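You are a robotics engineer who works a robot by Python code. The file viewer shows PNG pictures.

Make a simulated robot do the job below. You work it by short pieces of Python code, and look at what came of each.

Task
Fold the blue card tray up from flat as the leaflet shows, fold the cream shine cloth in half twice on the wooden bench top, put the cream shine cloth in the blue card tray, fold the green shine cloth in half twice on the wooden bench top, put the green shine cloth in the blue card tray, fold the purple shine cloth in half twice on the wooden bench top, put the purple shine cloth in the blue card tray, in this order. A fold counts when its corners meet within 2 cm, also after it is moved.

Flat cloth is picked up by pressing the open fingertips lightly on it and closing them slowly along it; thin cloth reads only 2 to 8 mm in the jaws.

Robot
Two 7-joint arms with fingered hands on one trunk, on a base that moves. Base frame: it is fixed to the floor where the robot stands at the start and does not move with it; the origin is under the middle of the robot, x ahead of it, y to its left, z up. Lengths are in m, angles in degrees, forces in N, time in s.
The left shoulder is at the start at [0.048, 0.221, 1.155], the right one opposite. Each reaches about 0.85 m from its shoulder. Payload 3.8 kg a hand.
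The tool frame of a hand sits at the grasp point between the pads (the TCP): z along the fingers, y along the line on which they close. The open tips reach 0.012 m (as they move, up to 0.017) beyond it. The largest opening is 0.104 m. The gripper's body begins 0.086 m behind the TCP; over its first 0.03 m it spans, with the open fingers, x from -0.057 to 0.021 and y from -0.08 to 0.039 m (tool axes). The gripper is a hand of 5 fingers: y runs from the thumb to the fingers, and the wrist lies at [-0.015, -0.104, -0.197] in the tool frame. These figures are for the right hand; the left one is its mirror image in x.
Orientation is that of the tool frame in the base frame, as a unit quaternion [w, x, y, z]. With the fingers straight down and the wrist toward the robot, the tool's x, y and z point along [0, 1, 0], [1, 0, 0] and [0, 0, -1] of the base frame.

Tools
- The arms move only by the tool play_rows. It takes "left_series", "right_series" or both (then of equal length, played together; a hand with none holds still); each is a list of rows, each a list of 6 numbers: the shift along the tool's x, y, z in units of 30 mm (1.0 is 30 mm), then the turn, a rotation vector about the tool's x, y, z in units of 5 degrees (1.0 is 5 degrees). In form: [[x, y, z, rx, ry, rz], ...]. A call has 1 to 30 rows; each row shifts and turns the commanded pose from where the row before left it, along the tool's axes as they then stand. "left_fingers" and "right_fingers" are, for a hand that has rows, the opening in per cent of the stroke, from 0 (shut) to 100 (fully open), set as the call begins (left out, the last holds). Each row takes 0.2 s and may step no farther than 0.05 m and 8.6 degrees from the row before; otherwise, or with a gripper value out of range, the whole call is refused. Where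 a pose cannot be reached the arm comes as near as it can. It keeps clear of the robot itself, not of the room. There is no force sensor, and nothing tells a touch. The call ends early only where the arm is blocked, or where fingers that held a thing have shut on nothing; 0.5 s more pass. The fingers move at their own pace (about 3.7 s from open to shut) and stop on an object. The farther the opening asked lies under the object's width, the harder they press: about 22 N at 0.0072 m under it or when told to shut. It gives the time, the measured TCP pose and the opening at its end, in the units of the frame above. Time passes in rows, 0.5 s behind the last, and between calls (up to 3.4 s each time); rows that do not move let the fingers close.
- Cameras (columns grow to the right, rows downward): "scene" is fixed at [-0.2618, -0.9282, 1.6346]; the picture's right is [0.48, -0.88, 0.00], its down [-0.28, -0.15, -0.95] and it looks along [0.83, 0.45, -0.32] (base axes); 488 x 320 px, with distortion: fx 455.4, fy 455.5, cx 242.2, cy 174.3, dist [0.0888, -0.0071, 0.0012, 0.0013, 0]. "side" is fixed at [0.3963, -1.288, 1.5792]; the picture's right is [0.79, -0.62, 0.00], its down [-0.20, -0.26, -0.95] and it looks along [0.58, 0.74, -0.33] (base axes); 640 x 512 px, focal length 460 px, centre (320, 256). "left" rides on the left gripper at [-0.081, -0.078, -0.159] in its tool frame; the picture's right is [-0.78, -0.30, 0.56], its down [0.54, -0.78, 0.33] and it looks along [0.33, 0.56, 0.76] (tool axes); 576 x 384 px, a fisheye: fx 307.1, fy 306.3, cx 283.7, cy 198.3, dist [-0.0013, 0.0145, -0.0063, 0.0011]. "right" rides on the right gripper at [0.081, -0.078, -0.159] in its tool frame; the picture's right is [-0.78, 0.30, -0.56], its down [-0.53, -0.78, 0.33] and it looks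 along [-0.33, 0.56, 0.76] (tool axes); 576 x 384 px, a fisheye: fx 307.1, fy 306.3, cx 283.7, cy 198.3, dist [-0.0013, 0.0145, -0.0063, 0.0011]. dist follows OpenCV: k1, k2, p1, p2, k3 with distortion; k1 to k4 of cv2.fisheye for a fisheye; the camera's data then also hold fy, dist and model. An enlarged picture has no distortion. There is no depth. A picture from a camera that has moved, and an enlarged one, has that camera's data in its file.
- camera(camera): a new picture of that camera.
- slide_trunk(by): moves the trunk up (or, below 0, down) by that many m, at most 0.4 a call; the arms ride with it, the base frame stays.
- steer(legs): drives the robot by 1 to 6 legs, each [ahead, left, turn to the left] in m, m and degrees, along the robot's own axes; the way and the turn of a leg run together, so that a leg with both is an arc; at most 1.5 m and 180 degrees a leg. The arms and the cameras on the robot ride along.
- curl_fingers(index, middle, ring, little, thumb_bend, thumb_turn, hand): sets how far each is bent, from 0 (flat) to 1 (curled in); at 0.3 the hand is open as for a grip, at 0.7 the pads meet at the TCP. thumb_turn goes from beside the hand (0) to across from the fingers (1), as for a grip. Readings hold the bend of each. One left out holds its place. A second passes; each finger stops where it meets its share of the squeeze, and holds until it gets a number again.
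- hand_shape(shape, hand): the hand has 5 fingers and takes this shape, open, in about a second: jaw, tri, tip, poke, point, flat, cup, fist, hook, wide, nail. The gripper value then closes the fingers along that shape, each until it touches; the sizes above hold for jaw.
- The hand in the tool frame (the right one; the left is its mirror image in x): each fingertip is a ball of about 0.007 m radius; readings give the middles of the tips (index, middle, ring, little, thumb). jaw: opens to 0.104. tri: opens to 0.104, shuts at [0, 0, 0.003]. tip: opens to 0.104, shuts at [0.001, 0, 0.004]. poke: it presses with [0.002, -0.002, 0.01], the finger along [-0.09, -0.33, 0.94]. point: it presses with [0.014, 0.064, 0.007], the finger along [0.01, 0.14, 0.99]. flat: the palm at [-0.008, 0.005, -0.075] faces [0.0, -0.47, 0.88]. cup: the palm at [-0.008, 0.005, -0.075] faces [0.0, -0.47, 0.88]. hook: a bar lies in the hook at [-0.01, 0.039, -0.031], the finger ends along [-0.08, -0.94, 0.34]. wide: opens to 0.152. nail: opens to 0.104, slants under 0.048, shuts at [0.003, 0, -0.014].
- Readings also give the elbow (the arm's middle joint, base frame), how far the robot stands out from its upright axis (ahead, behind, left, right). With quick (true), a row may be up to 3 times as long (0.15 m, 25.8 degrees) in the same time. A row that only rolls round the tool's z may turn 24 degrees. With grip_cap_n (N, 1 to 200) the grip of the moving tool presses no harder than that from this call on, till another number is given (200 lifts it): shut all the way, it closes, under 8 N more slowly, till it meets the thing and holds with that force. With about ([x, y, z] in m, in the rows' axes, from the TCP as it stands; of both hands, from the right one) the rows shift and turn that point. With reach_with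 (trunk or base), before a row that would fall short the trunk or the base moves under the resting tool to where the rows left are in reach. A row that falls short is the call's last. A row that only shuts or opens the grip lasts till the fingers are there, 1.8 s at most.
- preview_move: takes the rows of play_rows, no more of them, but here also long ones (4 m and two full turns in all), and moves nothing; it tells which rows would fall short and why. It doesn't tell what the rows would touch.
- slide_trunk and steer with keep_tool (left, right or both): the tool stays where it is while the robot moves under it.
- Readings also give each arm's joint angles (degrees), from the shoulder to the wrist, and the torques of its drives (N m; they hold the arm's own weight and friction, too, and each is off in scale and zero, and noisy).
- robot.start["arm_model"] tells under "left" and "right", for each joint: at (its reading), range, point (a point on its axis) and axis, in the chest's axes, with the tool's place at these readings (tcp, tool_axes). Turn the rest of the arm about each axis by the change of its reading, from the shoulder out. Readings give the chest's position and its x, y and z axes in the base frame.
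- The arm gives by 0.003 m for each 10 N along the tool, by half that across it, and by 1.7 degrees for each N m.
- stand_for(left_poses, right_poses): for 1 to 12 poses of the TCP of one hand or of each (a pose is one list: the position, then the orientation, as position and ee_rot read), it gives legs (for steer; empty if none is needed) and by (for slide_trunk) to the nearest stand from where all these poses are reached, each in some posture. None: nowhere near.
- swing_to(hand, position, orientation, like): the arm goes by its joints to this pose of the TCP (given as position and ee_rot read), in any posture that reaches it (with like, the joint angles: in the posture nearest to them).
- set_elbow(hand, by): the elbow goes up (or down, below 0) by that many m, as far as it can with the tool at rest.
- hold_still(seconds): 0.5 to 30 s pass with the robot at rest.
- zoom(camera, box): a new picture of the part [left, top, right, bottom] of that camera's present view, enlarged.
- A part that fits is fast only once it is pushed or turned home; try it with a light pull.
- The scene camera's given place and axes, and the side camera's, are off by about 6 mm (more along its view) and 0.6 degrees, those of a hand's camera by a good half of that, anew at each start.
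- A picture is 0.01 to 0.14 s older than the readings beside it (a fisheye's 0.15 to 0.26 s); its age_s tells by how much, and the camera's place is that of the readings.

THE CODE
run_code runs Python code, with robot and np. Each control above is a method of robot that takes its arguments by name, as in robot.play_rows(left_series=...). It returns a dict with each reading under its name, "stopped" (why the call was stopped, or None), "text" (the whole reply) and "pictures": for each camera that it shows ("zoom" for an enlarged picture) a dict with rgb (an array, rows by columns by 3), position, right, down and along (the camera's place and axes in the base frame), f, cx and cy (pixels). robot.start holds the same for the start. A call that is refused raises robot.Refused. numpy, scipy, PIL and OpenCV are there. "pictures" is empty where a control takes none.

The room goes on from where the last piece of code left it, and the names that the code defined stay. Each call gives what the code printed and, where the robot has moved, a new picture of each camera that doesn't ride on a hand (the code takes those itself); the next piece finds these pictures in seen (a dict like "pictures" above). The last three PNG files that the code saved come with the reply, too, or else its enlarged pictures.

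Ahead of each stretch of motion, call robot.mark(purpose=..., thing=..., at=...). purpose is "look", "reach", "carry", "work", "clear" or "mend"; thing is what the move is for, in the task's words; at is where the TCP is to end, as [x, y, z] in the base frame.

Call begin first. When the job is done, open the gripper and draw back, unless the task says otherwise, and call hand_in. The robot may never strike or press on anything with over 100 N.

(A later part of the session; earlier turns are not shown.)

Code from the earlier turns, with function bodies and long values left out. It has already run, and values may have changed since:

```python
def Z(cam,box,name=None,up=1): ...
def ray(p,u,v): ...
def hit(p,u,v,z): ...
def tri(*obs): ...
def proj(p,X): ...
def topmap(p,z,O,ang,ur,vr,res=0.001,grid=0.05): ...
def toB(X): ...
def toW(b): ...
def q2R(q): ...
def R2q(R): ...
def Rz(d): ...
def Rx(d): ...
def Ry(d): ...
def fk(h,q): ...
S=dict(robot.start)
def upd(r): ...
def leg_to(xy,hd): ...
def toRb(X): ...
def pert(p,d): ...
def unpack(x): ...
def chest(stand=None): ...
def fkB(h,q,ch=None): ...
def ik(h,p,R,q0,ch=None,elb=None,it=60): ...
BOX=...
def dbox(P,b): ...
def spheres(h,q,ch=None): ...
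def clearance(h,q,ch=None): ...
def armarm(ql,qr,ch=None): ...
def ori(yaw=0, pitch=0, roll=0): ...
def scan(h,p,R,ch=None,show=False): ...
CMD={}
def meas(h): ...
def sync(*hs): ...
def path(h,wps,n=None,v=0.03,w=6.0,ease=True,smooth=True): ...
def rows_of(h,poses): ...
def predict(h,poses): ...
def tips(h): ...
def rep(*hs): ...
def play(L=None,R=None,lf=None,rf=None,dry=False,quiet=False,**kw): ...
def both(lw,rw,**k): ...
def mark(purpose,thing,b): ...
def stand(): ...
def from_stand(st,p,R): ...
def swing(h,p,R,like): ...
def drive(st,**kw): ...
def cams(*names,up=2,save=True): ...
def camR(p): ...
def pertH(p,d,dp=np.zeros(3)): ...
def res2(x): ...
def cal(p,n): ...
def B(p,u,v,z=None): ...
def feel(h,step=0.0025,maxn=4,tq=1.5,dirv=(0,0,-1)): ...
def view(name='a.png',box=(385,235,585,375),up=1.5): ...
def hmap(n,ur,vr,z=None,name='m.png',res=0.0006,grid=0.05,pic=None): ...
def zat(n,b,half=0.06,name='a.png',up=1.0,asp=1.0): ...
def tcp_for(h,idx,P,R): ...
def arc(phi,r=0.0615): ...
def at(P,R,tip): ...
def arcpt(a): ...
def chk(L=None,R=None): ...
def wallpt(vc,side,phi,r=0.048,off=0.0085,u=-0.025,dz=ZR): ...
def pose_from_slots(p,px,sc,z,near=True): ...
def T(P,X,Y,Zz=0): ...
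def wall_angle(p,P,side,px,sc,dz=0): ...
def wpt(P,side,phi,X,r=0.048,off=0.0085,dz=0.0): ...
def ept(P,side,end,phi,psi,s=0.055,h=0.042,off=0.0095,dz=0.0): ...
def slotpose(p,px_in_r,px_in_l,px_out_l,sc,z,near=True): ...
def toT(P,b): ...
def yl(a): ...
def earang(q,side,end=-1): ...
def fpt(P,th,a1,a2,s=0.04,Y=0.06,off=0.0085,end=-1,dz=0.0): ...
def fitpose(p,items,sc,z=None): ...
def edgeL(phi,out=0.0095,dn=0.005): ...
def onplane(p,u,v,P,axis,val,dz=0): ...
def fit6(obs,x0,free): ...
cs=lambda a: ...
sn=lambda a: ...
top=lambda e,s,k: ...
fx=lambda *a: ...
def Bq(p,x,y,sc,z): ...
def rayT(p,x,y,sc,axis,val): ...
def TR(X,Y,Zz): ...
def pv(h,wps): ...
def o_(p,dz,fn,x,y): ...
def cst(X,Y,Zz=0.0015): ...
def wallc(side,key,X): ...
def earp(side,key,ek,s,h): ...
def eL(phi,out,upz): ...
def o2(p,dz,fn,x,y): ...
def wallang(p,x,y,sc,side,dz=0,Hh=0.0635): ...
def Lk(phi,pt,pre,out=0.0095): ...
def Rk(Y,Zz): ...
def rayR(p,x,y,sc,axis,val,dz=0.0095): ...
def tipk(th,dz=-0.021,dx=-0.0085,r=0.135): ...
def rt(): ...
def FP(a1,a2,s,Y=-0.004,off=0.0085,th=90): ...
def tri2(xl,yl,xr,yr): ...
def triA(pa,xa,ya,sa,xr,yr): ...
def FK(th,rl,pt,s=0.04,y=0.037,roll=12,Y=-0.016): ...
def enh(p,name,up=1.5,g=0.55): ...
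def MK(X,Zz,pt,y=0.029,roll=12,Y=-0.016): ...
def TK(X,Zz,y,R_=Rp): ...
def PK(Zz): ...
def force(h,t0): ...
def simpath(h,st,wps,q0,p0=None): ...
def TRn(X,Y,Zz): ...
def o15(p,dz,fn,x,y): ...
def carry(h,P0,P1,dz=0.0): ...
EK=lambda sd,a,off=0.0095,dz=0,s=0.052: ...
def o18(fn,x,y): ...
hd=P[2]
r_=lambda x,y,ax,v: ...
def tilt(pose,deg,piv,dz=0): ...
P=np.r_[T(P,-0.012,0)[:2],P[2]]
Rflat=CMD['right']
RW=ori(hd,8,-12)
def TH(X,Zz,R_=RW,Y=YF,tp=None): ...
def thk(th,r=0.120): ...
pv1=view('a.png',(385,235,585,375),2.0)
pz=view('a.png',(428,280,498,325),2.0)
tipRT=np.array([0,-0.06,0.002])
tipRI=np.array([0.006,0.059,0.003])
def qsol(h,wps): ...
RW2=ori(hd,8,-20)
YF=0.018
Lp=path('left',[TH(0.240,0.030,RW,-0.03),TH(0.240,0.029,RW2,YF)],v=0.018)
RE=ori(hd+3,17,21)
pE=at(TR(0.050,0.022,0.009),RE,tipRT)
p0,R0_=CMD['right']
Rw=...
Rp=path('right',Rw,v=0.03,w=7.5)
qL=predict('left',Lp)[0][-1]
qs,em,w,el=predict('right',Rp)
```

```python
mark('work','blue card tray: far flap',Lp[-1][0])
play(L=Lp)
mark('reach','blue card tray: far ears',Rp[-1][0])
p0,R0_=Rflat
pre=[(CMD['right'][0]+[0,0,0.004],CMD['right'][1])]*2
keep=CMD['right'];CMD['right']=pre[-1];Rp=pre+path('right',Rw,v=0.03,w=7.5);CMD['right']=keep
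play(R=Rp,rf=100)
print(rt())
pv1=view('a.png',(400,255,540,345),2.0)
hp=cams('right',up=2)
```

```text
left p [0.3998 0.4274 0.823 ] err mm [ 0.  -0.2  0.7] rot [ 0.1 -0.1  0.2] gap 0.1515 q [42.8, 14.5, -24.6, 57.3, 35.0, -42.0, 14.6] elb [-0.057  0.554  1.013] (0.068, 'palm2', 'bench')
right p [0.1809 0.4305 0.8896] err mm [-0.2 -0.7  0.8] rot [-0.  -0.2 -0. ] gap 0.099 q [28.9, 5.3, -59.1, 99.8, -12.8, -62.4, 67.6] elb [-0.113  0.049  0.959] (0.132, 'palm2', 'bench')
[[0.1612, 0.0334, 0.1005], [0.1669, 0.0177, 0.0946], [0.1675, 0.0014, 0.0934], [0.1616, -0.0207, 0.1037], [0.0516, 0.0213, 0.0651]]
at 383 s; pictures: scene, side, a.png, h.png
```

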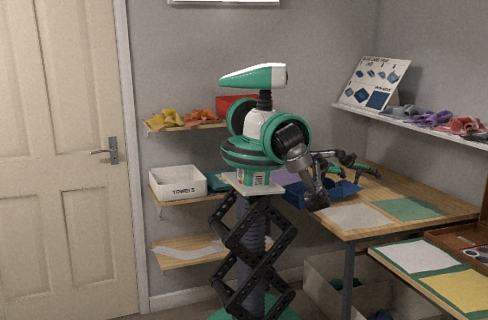

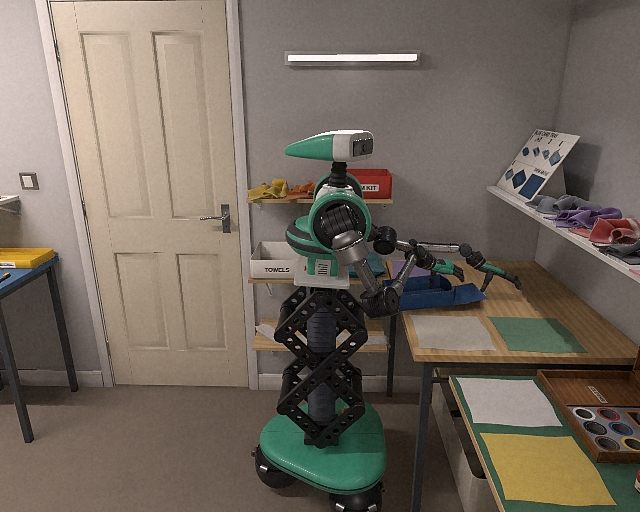

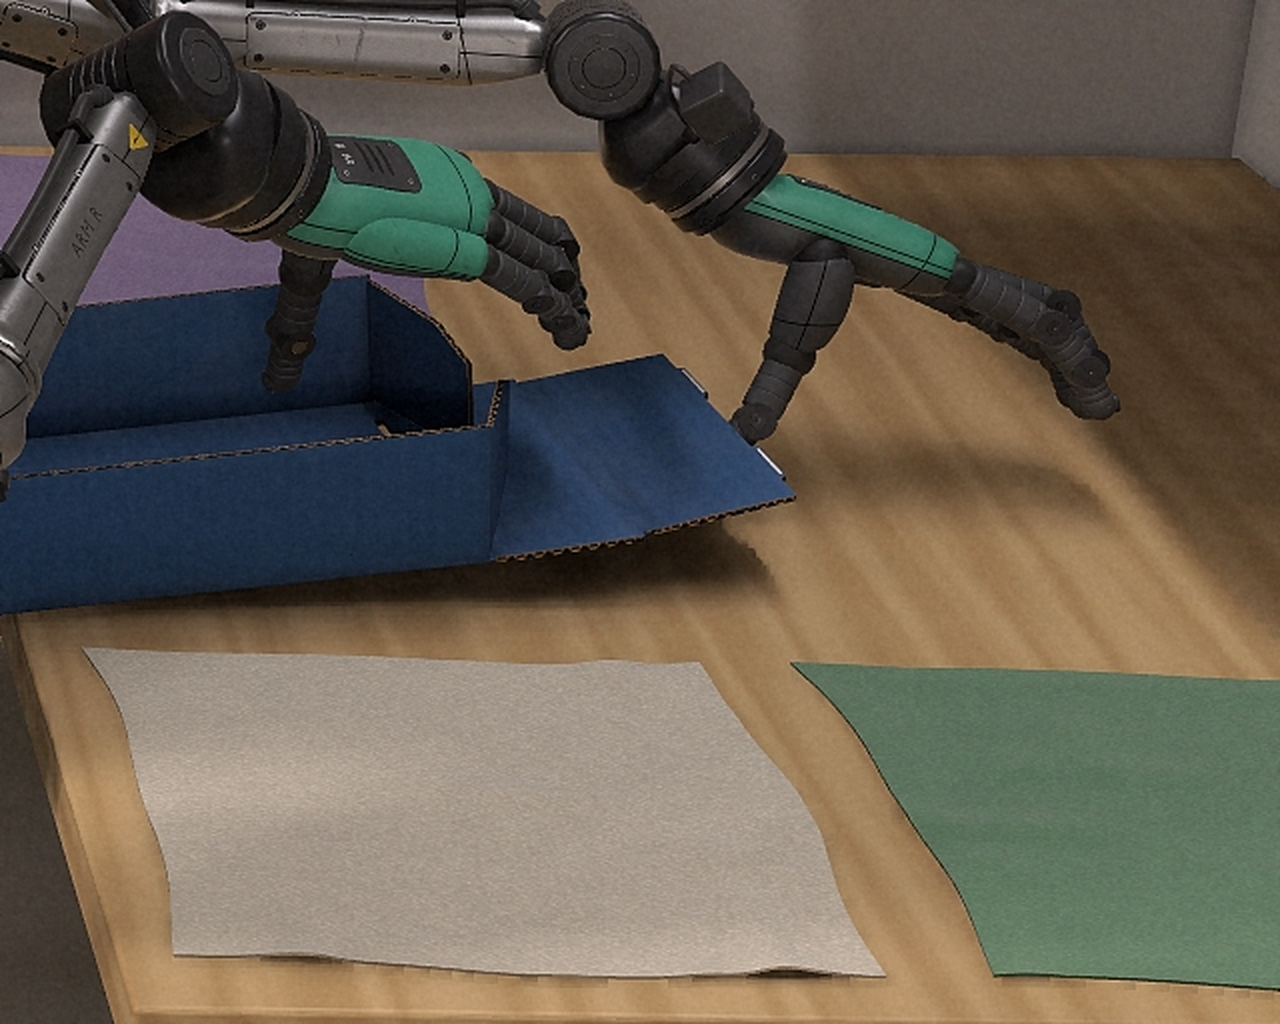

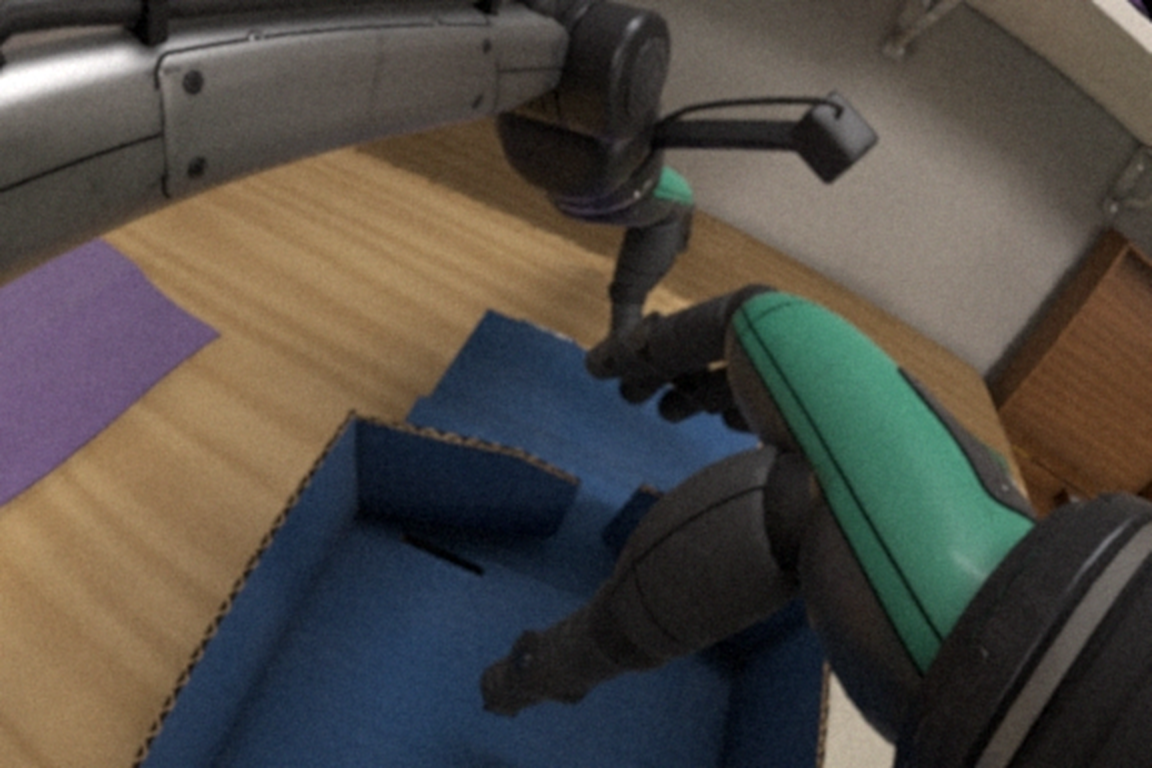

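```python
pr=cal(hp['right'],'right')
c3=lambda X,Y,Zz:(lambda par:(X,Y,Zz))
obs=[(pr,0.0095,c3(0.121,0.087,0.001),(358/2,516/2)),(pr,0.0095,c3(0.1176,0.064,0.001),(403/2,537/2)),(pr,0.0095,c3(0.1176,0.0285,0.001),(484/2,572/2)),(pr,0.0095,c3(0.121,-0.086,0.001),(730/2,677/2)),(pr,0.0095,c3(0.122,0.090,0.0635),(353/2,413/2))]
x0=dict(u=P[0],v=P[1],hd=P[2],z=0.008,pitch=-5,roll=0)
fr=fit6(obs,x0,['u','v','hd','z'])
obs=[(pv1,0,c3(0.122,-0.089,-0.001),(492/2,560/2)),(pv1,0,c3(0.121,0.087,0.001),(372/2,402/2)),(pv1,0,c3(0.122,0.090,0.0635),(367/2,277/2)),(pv1,0,c3(0.122,-0.090,0.0635),(491/2,426/2))]
fs=fit6(obs,x0,['u','v','hd','z'])
for px in [(578,482),(645,488)]:
    print(rayR(pr,*px,2,2,0.066))
print(toT(P,tips('left')[4]), rayR(pv1,796,497,2,1,-0.085,dz=0), rayR(pv1,663,354,2,1,0.085,dz=0))
```

```text
{'u': 0.0695, 'v': 0.4138, 'hd': 1.3488, 'z': 0.001, 'pitch': -5.0, 'roll': 0.0} res mm [-0.1 -2.5 -0.2  1.8 -1.2  3.   0.1 -1.2  1.3 -0.9]
{'u': 0.0856, 'v': 0.4747, 'hd': 5.1571, 'z': -0.0166, 'pitch': -5.0, 'roll': 0.0} res mm [-0.5  0.1 -1.1 -0.7  1.1  0.2  0.5  0.5]
[0.1334 0.0205 0.066 ]
[ 0.1447 -0.0043  0.066 ]
[0.2401 0.0176 0.0295] [ 0.2414 -0.085   0.0564] [0.2387 0.085  0.0513]
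at 383 s; pictures: none, as the robot has not moved
```

```python
for v_ in (0.403,0.409,0.414):
    x0=dict(u=P[0],v=v_,hd=1.5,z=0.008,pitch=-5,roll=0)
    obs=[(pv1,0,c3(0.122,-0.089,-0.001),(492/2,560/2)),(pv1,0,c3(0.121,0.087,0.001),(372/2,402/2)),(pv1,0,c3(0.122,0.090,0.0635),(367/2,277/2)),(pv1,0,c3(0.122,-0.090,0.0635),(491/2,426/2))]
    fs=fit6(obs,x0,['u','hd','z'])
x0=dict(u=P[0],v=P[1],hd=P[2],z=0.008,pitch=-5,roll=0)
obs=[(pr,0.0095,c3(0.121,0.087,0.001),(358/2,516/2)),(pr,0.0095,c3(0.1176,0.064,0.001),(403/2,537/2)),(pr,0.0095,c3(0.1176,0.0285,0.001),(484/2,572/2)),(pr,0.0095,c3(0.121,-0.086,0.001),(730/2,677/2)),(pr,0.0095,c3(0.122,0.090,0.0635),(353/2,413/2))]
fr=fit6(obs,x0,['u','v','hd'])
for zz in (0.060,0.066): print([rayR(pr,*px,2,2,zz) for px in [(578,482),(645,488)]],[rayR(pr,*px,2,2,zz-0.04) for px in [(553,537),(603,543)]])
print(rayR(pv1,470,362,2,1,0.02,dz=0),rayR(pv1,510,381,2,1,-0.008,dz=0))
```

```text
{'u': 0.0668, 'v': 0.403, 'hd': 4.4884, 'z': 0.0144, 'pitch': -5.0, 'roll': 0.0} res mm [-0.4  2.9 -1.2 -1.   0.9 -2.6  0.6  0.7]
{'u': 0.0684, 'v': 0.409, 'hd': 4.5447, 'z': 0.0118, 'pitch': -5.0, 'roll': 0.0} res mm [-0.4  2.7 -1.2 -1.   1.  -2.3  0.6  0.7]
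{'u': 0.0697, 'v': 0.414, 'hd': 4.5915, 'z': 0.0096, 'pitch': -5.0, 'roll': 0.0} res mm [-0.4  2.5 -1.2 -1.   1.  -2.1  0.6  0.6]
{'u': 0.0655, 'v': 0.4123, 'hd': 1.7699, 'z': 0.008, 'pitch': -5.0, 'roll': 0.0} res mm [-1.4 -2.9 -0.8  1.6 -0.7  3.1  3.9 -0.8 -0.1 -2.7]
[array([0.1391, 0.0199, 0.06  ]), array([ 0.1509, -0.0058,  0.06  ])] [array([0.1415, 0.0177, 0.02  ]), array([ 0.1495, -0.0038,  0.02  ])]
[array([0.1334, 0.0205, 0.066 ]), array([ 0.1447, -0.0043,  0.066 ])] [array([0.1368, 0.0182, 0.026 ]), array([ 0.1446, -0.0026,  0.026 ])]
[0.1313 0.02   0.0744] [ 0.141 -0.008  0.077]
at 383 s; pictures: none, as the robot has not moved
```

```python
pE=at(TR(0.049,0.0155,0.0055),RE,tipRT)
Rp=path('right',[(pE[0]+[0,0,0.03],RE),pE],v=0.012)
if chk(R=Rp):
    mark('reach','blue card tray: far ears',pE[0]);play(R=Rp)
print(rt())
pv1=view('a.png',(410,265,520,335),2.0)
hp=cams('right',up=2)
```

```text
chk right err 0.0001 (0.072, 'palm2', 'bench') [ 26.   7. -60.  93. -17. -54.  72.] [-0.128  0.042  0.952]
 armarm (0.046, 'fore', 'cam')
right p [0.18   0.424  0.8341] err mm [-0.3 -0.7  3.8] rot [-0.1  0.1  0.1] gap 0.099 q [26.3, 6.8, -60.6, 93.8, -16.2, -54.5, 71.6] elb [-0.125  0.041  0.953] (0.076, 'palm2', 'bench')
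[[0.1602, 0.027, 0.0447], [0.1659, 0.0114, 0.0388], [0.1664, -0.0049, 0.0377], [0.1606, -0.027, 0.048], [0.0492, 0.0163, 0.0107]]
at 385 s; pictures: scene, side, a.png, h.png
```

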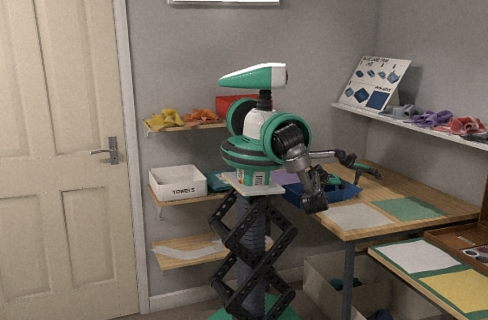

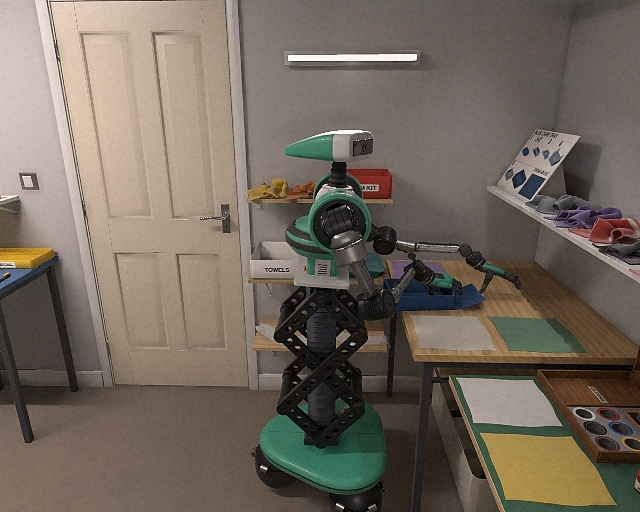

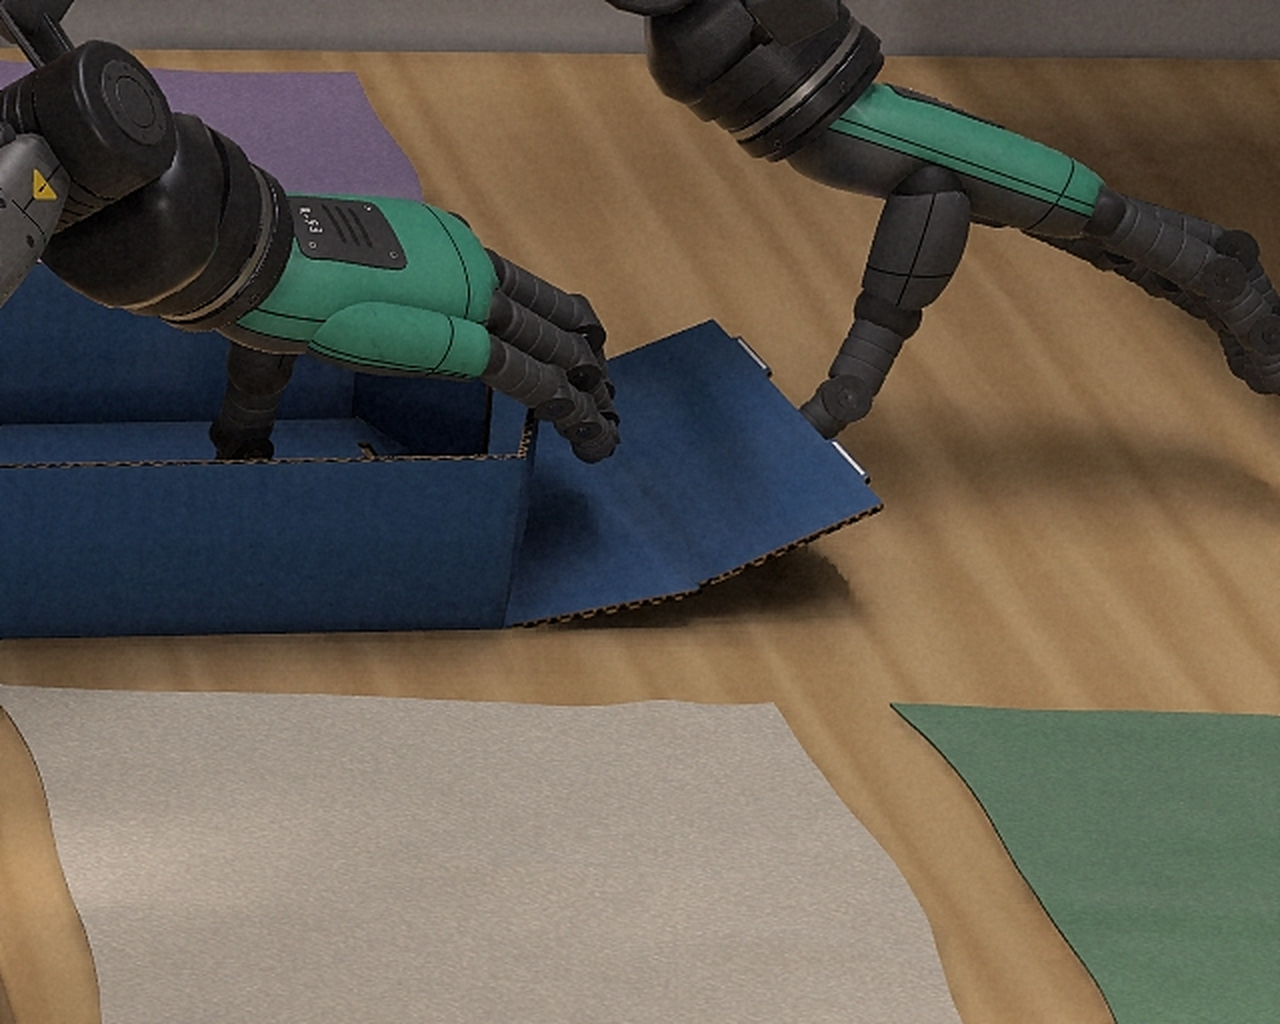

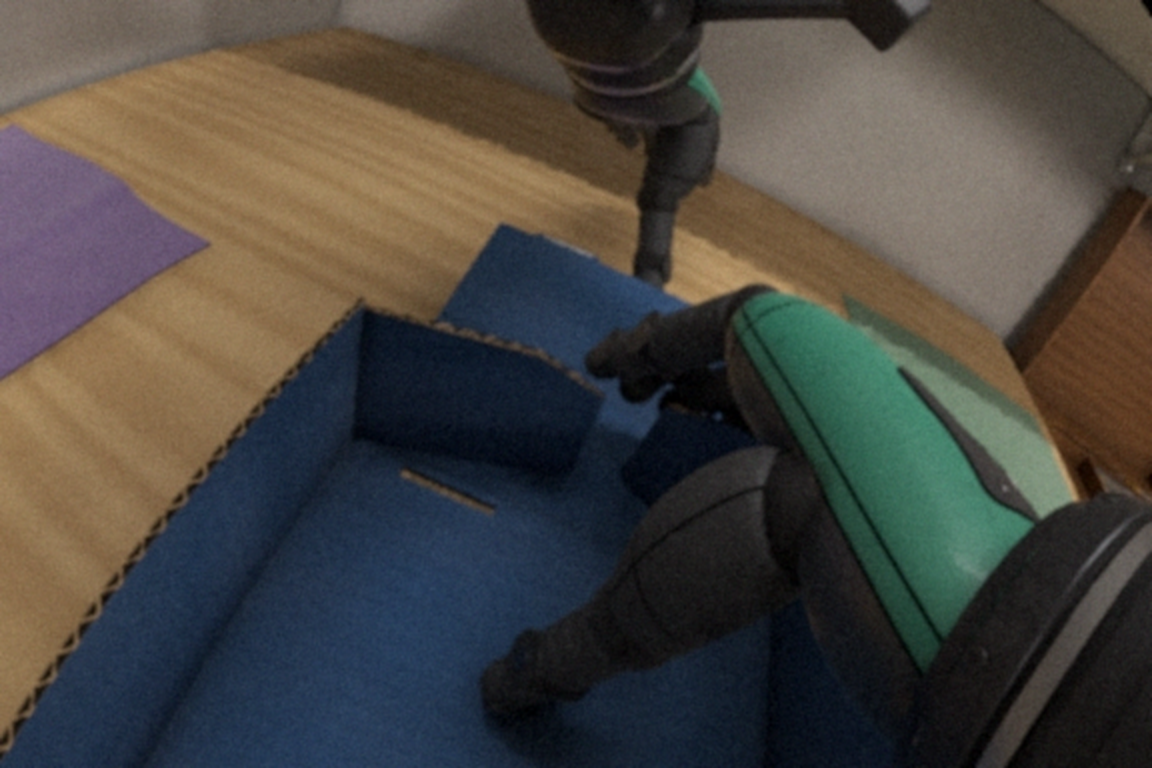

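```python
pr=cal(hp['right'],'right')
x0=dict(u=P[0],v=P[1],hd=P[2],z=0.0,pitch=0,roll=0)
obs=[(pr,0.0095,c3(0.121,0.087,0.001),(355/2,437/2)),(pr,0.0095,c3(0.1176,0.064,0.001),(403/2,472/2)),(pr,0.0095,c3(0.1176,0.0285,0.001),(494/2,511/2)),(pr,0.0095,c3(0.122,0.090,0.0635),(361/2,302/2))]
fr=fit6(obs,x0,['u','v','hd','z'])
print(rayR(pv1,508,628,2,2,0,dz=0),rayR(pv1,5,637,2,2,0,dz=0))
print([k for k in S if 'right' in k]); print(S.get('right_bends'), S.get('right_finger bends'))
mark('work','blue card tray: far ears',CMD['right'][0])
r=upd(robot.curl_fingers(index=0.57,middle=0.57,ring=0.60,little=0.55,hand='right'));print(r['stopped']);rep()
print(rt())
pv1=view('a.png',(410,265,520,335),2.0)
hp=cams('right',up=2)
```

```text
{'u': 0.0738, 'v': 0.409, 'hd': 3.8097, 'z': -0.0054, 'pitch': 0.0, 'roll': 0.0} res mm [-0.7  0.9  0.3 -0.3 -0.5 -0.1  0.8 -0.5]
[ 0.123  -0.0693  0.    ] [-0.0467 -0.0754  0.    ]
['right_position', 'right_ee_rot', 'right_finger_gap', 'right_shape', 'right_bend', 'right_fingertips', 'right_joint angles', 'right_joint torques', 'right_elbow', "right joints allow a turn about the tool's z of", 'stopped in row 12 (right hand)']
None None
None
left p [0.4003 0.4271 0.8231] err mm [ 0.5 -0.4  0.8] rot [ 0.1 -0.1  0.2] gap 0.1515 q [42.9, 14.5, -24.6, 57.4, 34.9, -42.0, 14.7] elb [-0.057  0.554  1.012] (0.068, 'palm2', 'bench')
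right p [0.1802 0.4245 0.834 ] err mm [-0.1 -0.2  3.7] rot [-0.   0.1  0.1] gap 0.0884 q [26.4, 6.7, -60.6, 93.7, -16.1, -54.6, 71.5] elb [-0.125  0.041  0.953] (0.076, 'palm2', 'bench')
[[0.1477, 0.0288, 0.0377], [0.1333, 0.0105, 0.0289], [0.13, -0.0058, 0.0249], [0.1369, -0.0242, 0.0327], [0.0494, 0.0167, 0.0107]]
at 386 s; pictures: scene, side, a.png, h.png
```

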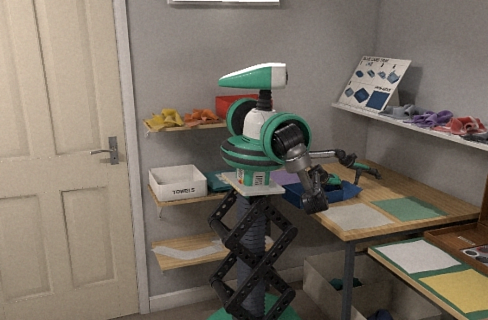

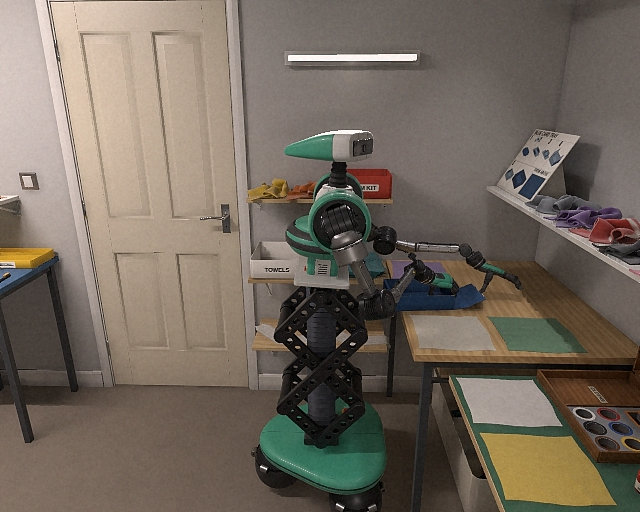

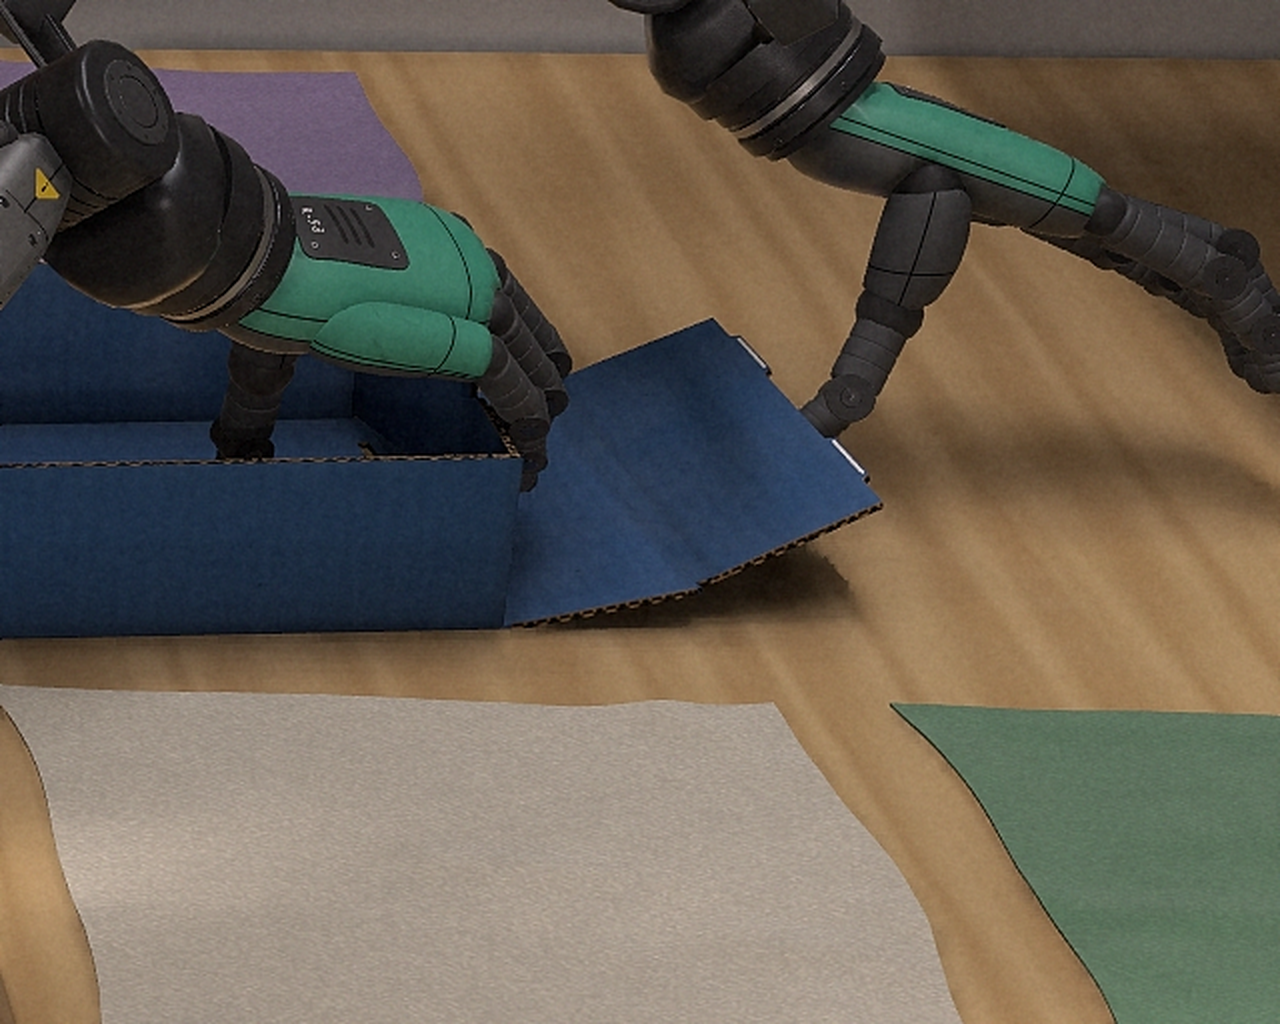

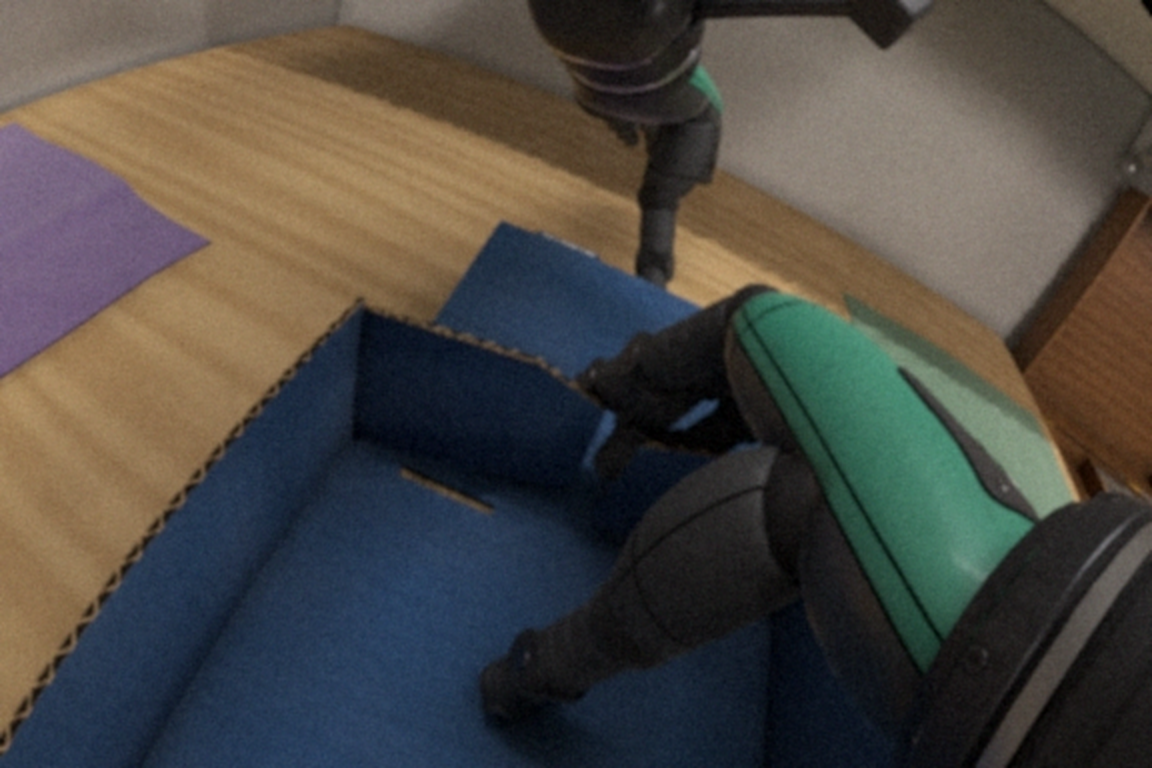

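```python
print(S['right_bend'])
pr=zat('right',TR(0.13,0.03,0.03),0.06,'a.png',2.0)
enh(pr,'a.png',2.0,0.6)
pl=cams('left',up=2)
```

```text
[0.38, 0.55, 0.59, 0.55, 0.33, 0.97]
at 386 s; pictures: a.png, h.png
```

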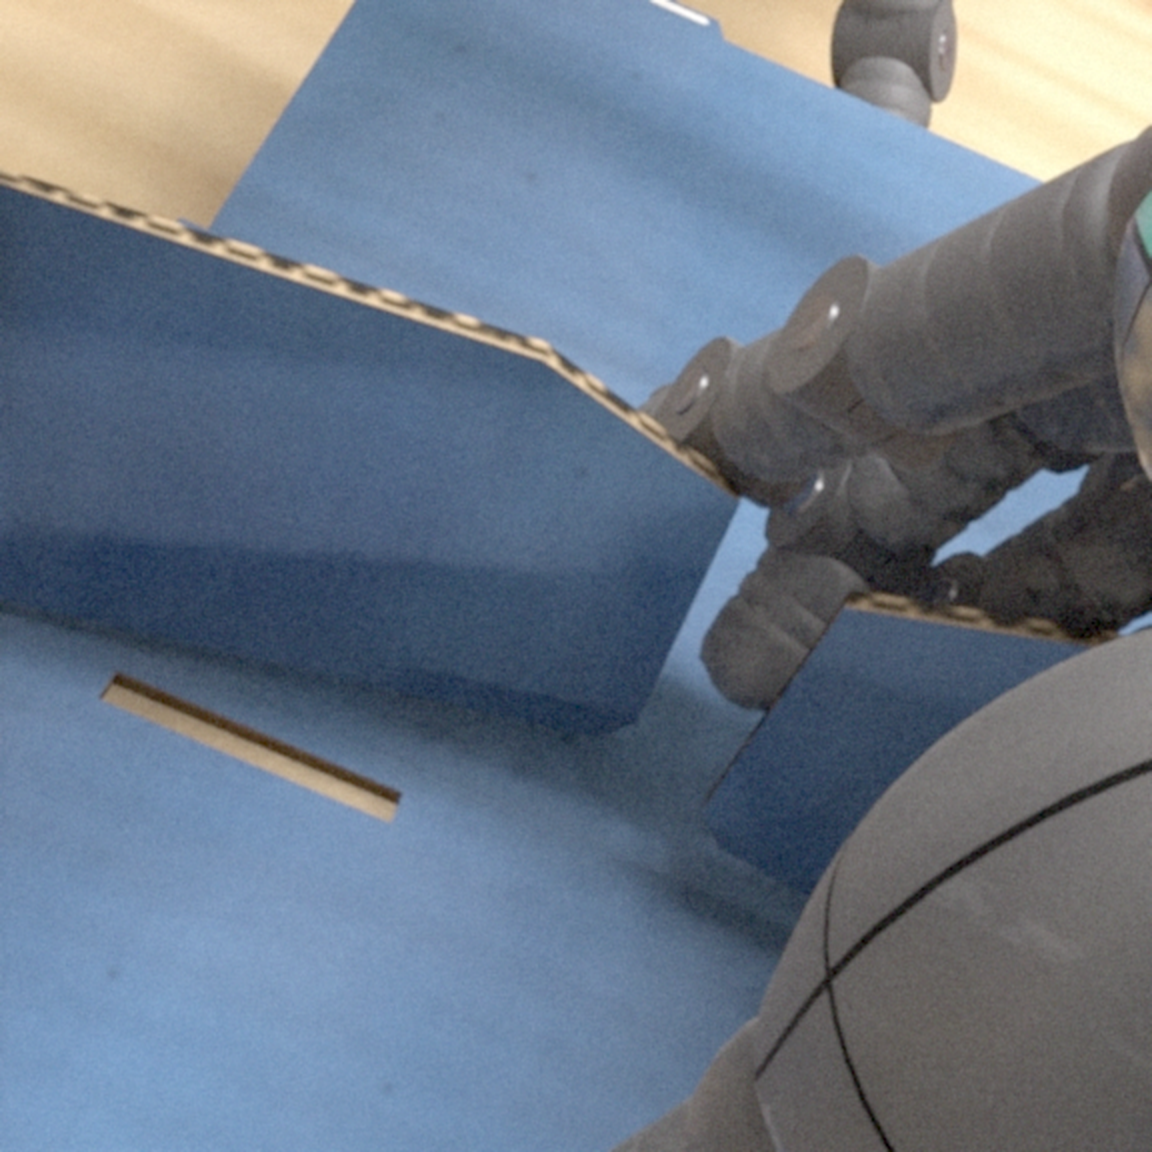

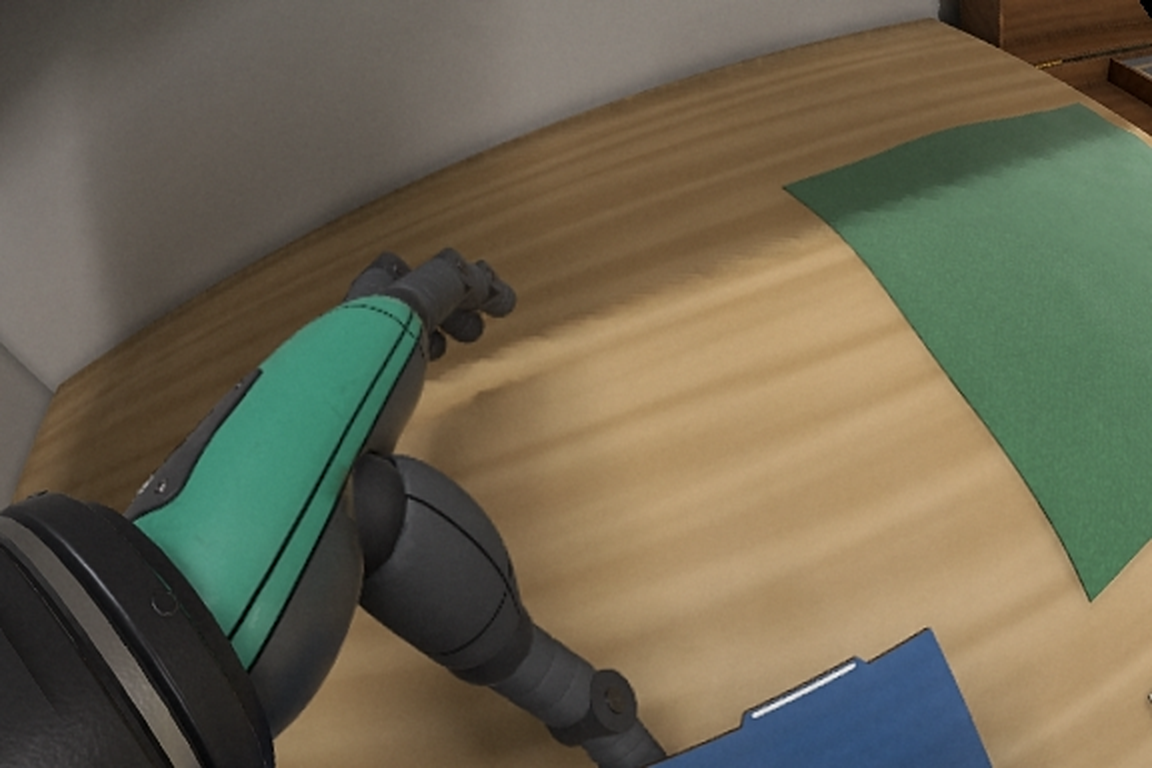

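```python
def TK(th,r=0.115,R_=None,Y=None,dX=-0.003):
    X,Zz=thk(th,r);return TH(X+dX,Zz,RW2 if R_ is None else R_,YF if Y is None else Y)
t0=np.array(S['left_joint torques'])
Lp=path('left',[TK(25,0.118),TK(33),TK(42)],v=0.008)
if chk(L=Lp):
    mark('work','blue card tray: far flap',Lp[-1][0]);play(L=Lp)
print(force('left',t0),S['right_bend'],rt())
pv1=view('a.png',(410,265,520,335),2.0)
pr=zat('right',TR(0.13,0.03,0.03),0.09,'b.png',1.5);enh(pr,'b.png',1.5,0.6)
```

```text
chk left err 0.0001 (0.069, 'palm2', 'bench') [ 38.  19. -23.  74.  32. -51.  21.] [-0.079  0.575  1.   ]
 armarm (0.049, 'fore', 'cam')
left p [0.3728 0.4271 0.8635] err mm [0.2 0.4 0.4] rot [ 0.2 -0.3  0.3] gap 0.1515 q [37.8, 19.6, -24.5, 73.9, 32.2, -50.0, 22.7] elb [-0.079  0.579  1.002] (0.084, 'elb', 'upper')
(array([-7.1,  2.4,  1.7]), array([-1.59,  0.96,  0.96,  0.03,  0.12, -0.23, -0.02])) [0.38, 0.55, 0.59, 0.55, 0.3, 0.97] [[0.1476, 0.0289, 0.0375], [0.1331, 0.0106, 0.0287], [0.1298, -0.0057, 0.0247], [0.1367, -0.0241, 0.0325], [0.0491, 0.0166, 0.009]]
at 388 s; pictures: scene, side, a.png, b.png
```

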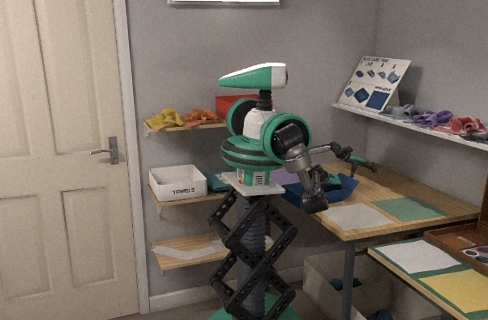

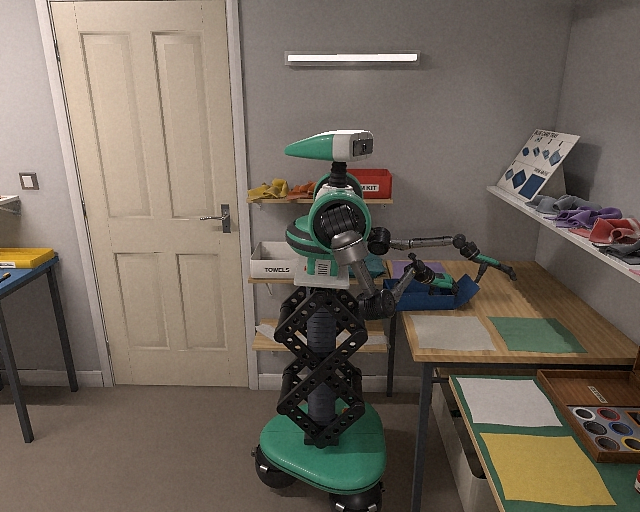

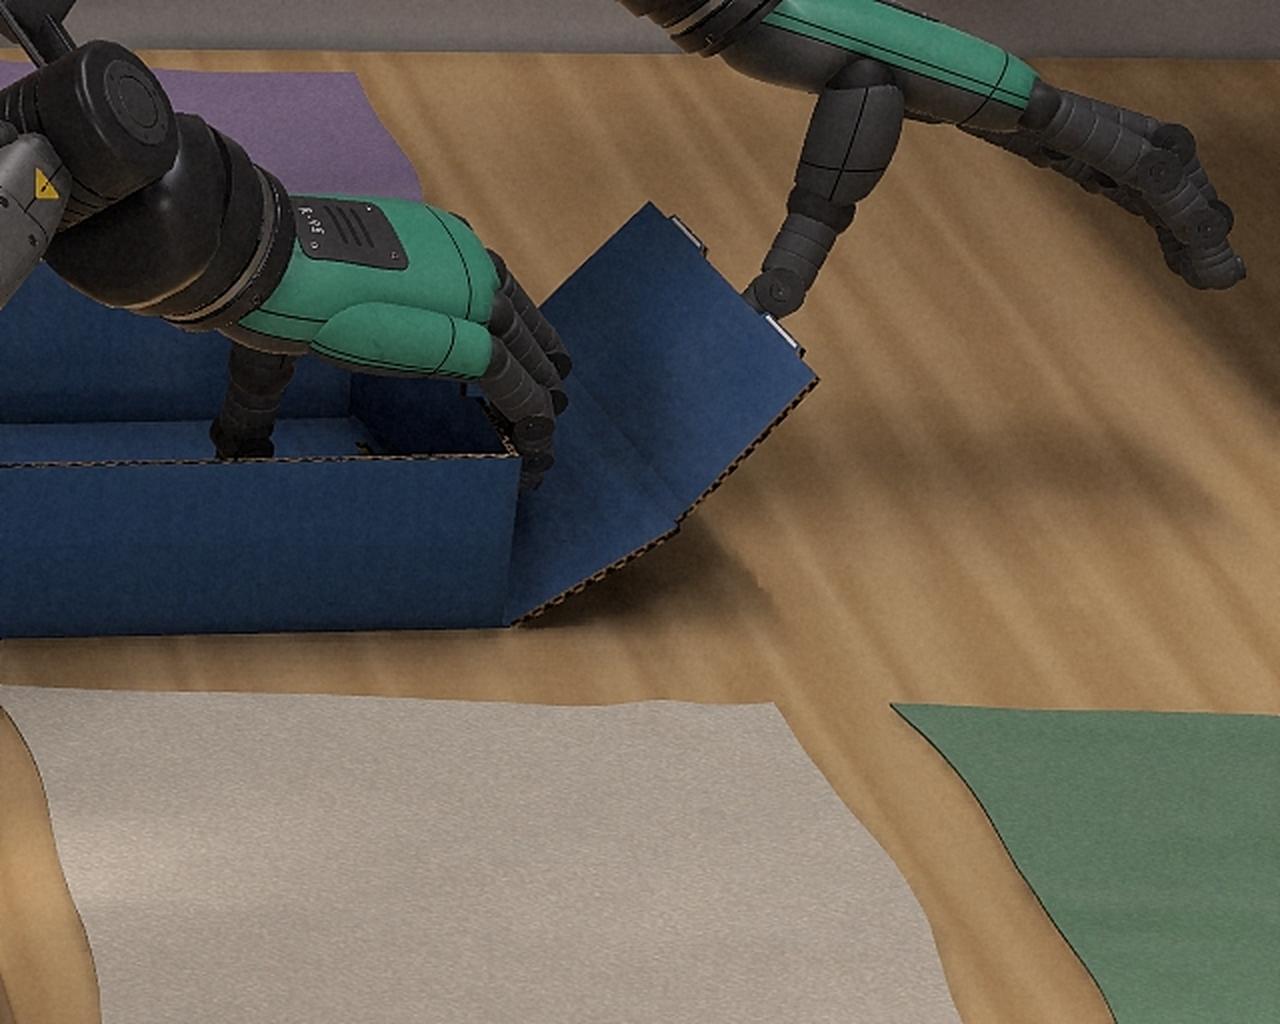

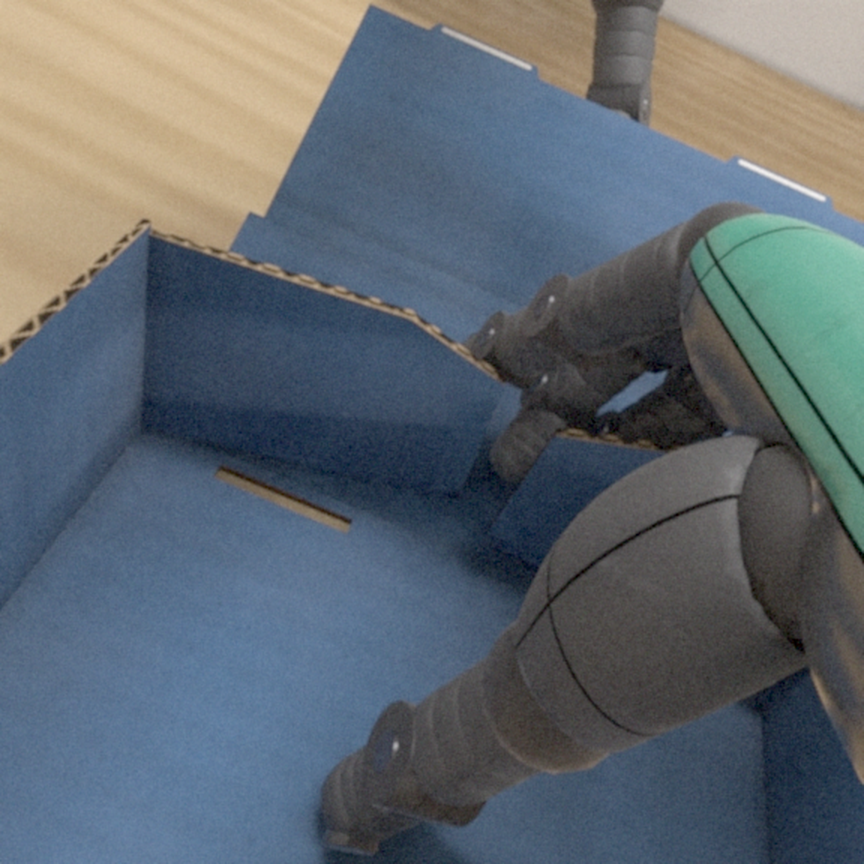

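```python
Lp=path('left',[TK(47),TK(52)],v=0.008)
if chk(L=Lp): play(L=Lp)
print(S['right_bend'],rt())
pv1=view('a.png',(410,265,520,335),2.0)
pr=zat('right',TR(0.13,0.03,0.03),0.09,'b.png',1.5);enh(pr,'b.png',1.5,0.6)
```

```text
chk left err 0.0 (0.082, 'elb', 'upper') [ 36.  21. -24.  80.  32. -53.  25.] [-0.088  0.587  0.998]
 armarm (0.061, 'fore', 'cam')
left p [0.3593 0.426  0.8781] err mm [ 0.3 -0.2  0.1] rot [ 0.1 -0.4  0.4] gap 0.1515 q [35.7, 21.2, -23.8, 79.9, 31.3, -53.1, 25.2] elb [-0.088  0.586  0.997] (0.083, 'elb', 'upper')
[0.37, 0.55, 0.59, 0.55, 0.31, 0.97] [[0.1494, 0.0292, 0.0392], [0.1326, 0.0112, 0.0291], [0.1294, -0.0052, 0.025], [0.1363, -0.0235, 0.0328], [0.0493, 0.0173, 0.0104]]
at 390 s; pictures: scene, side, a.png, b.png
```

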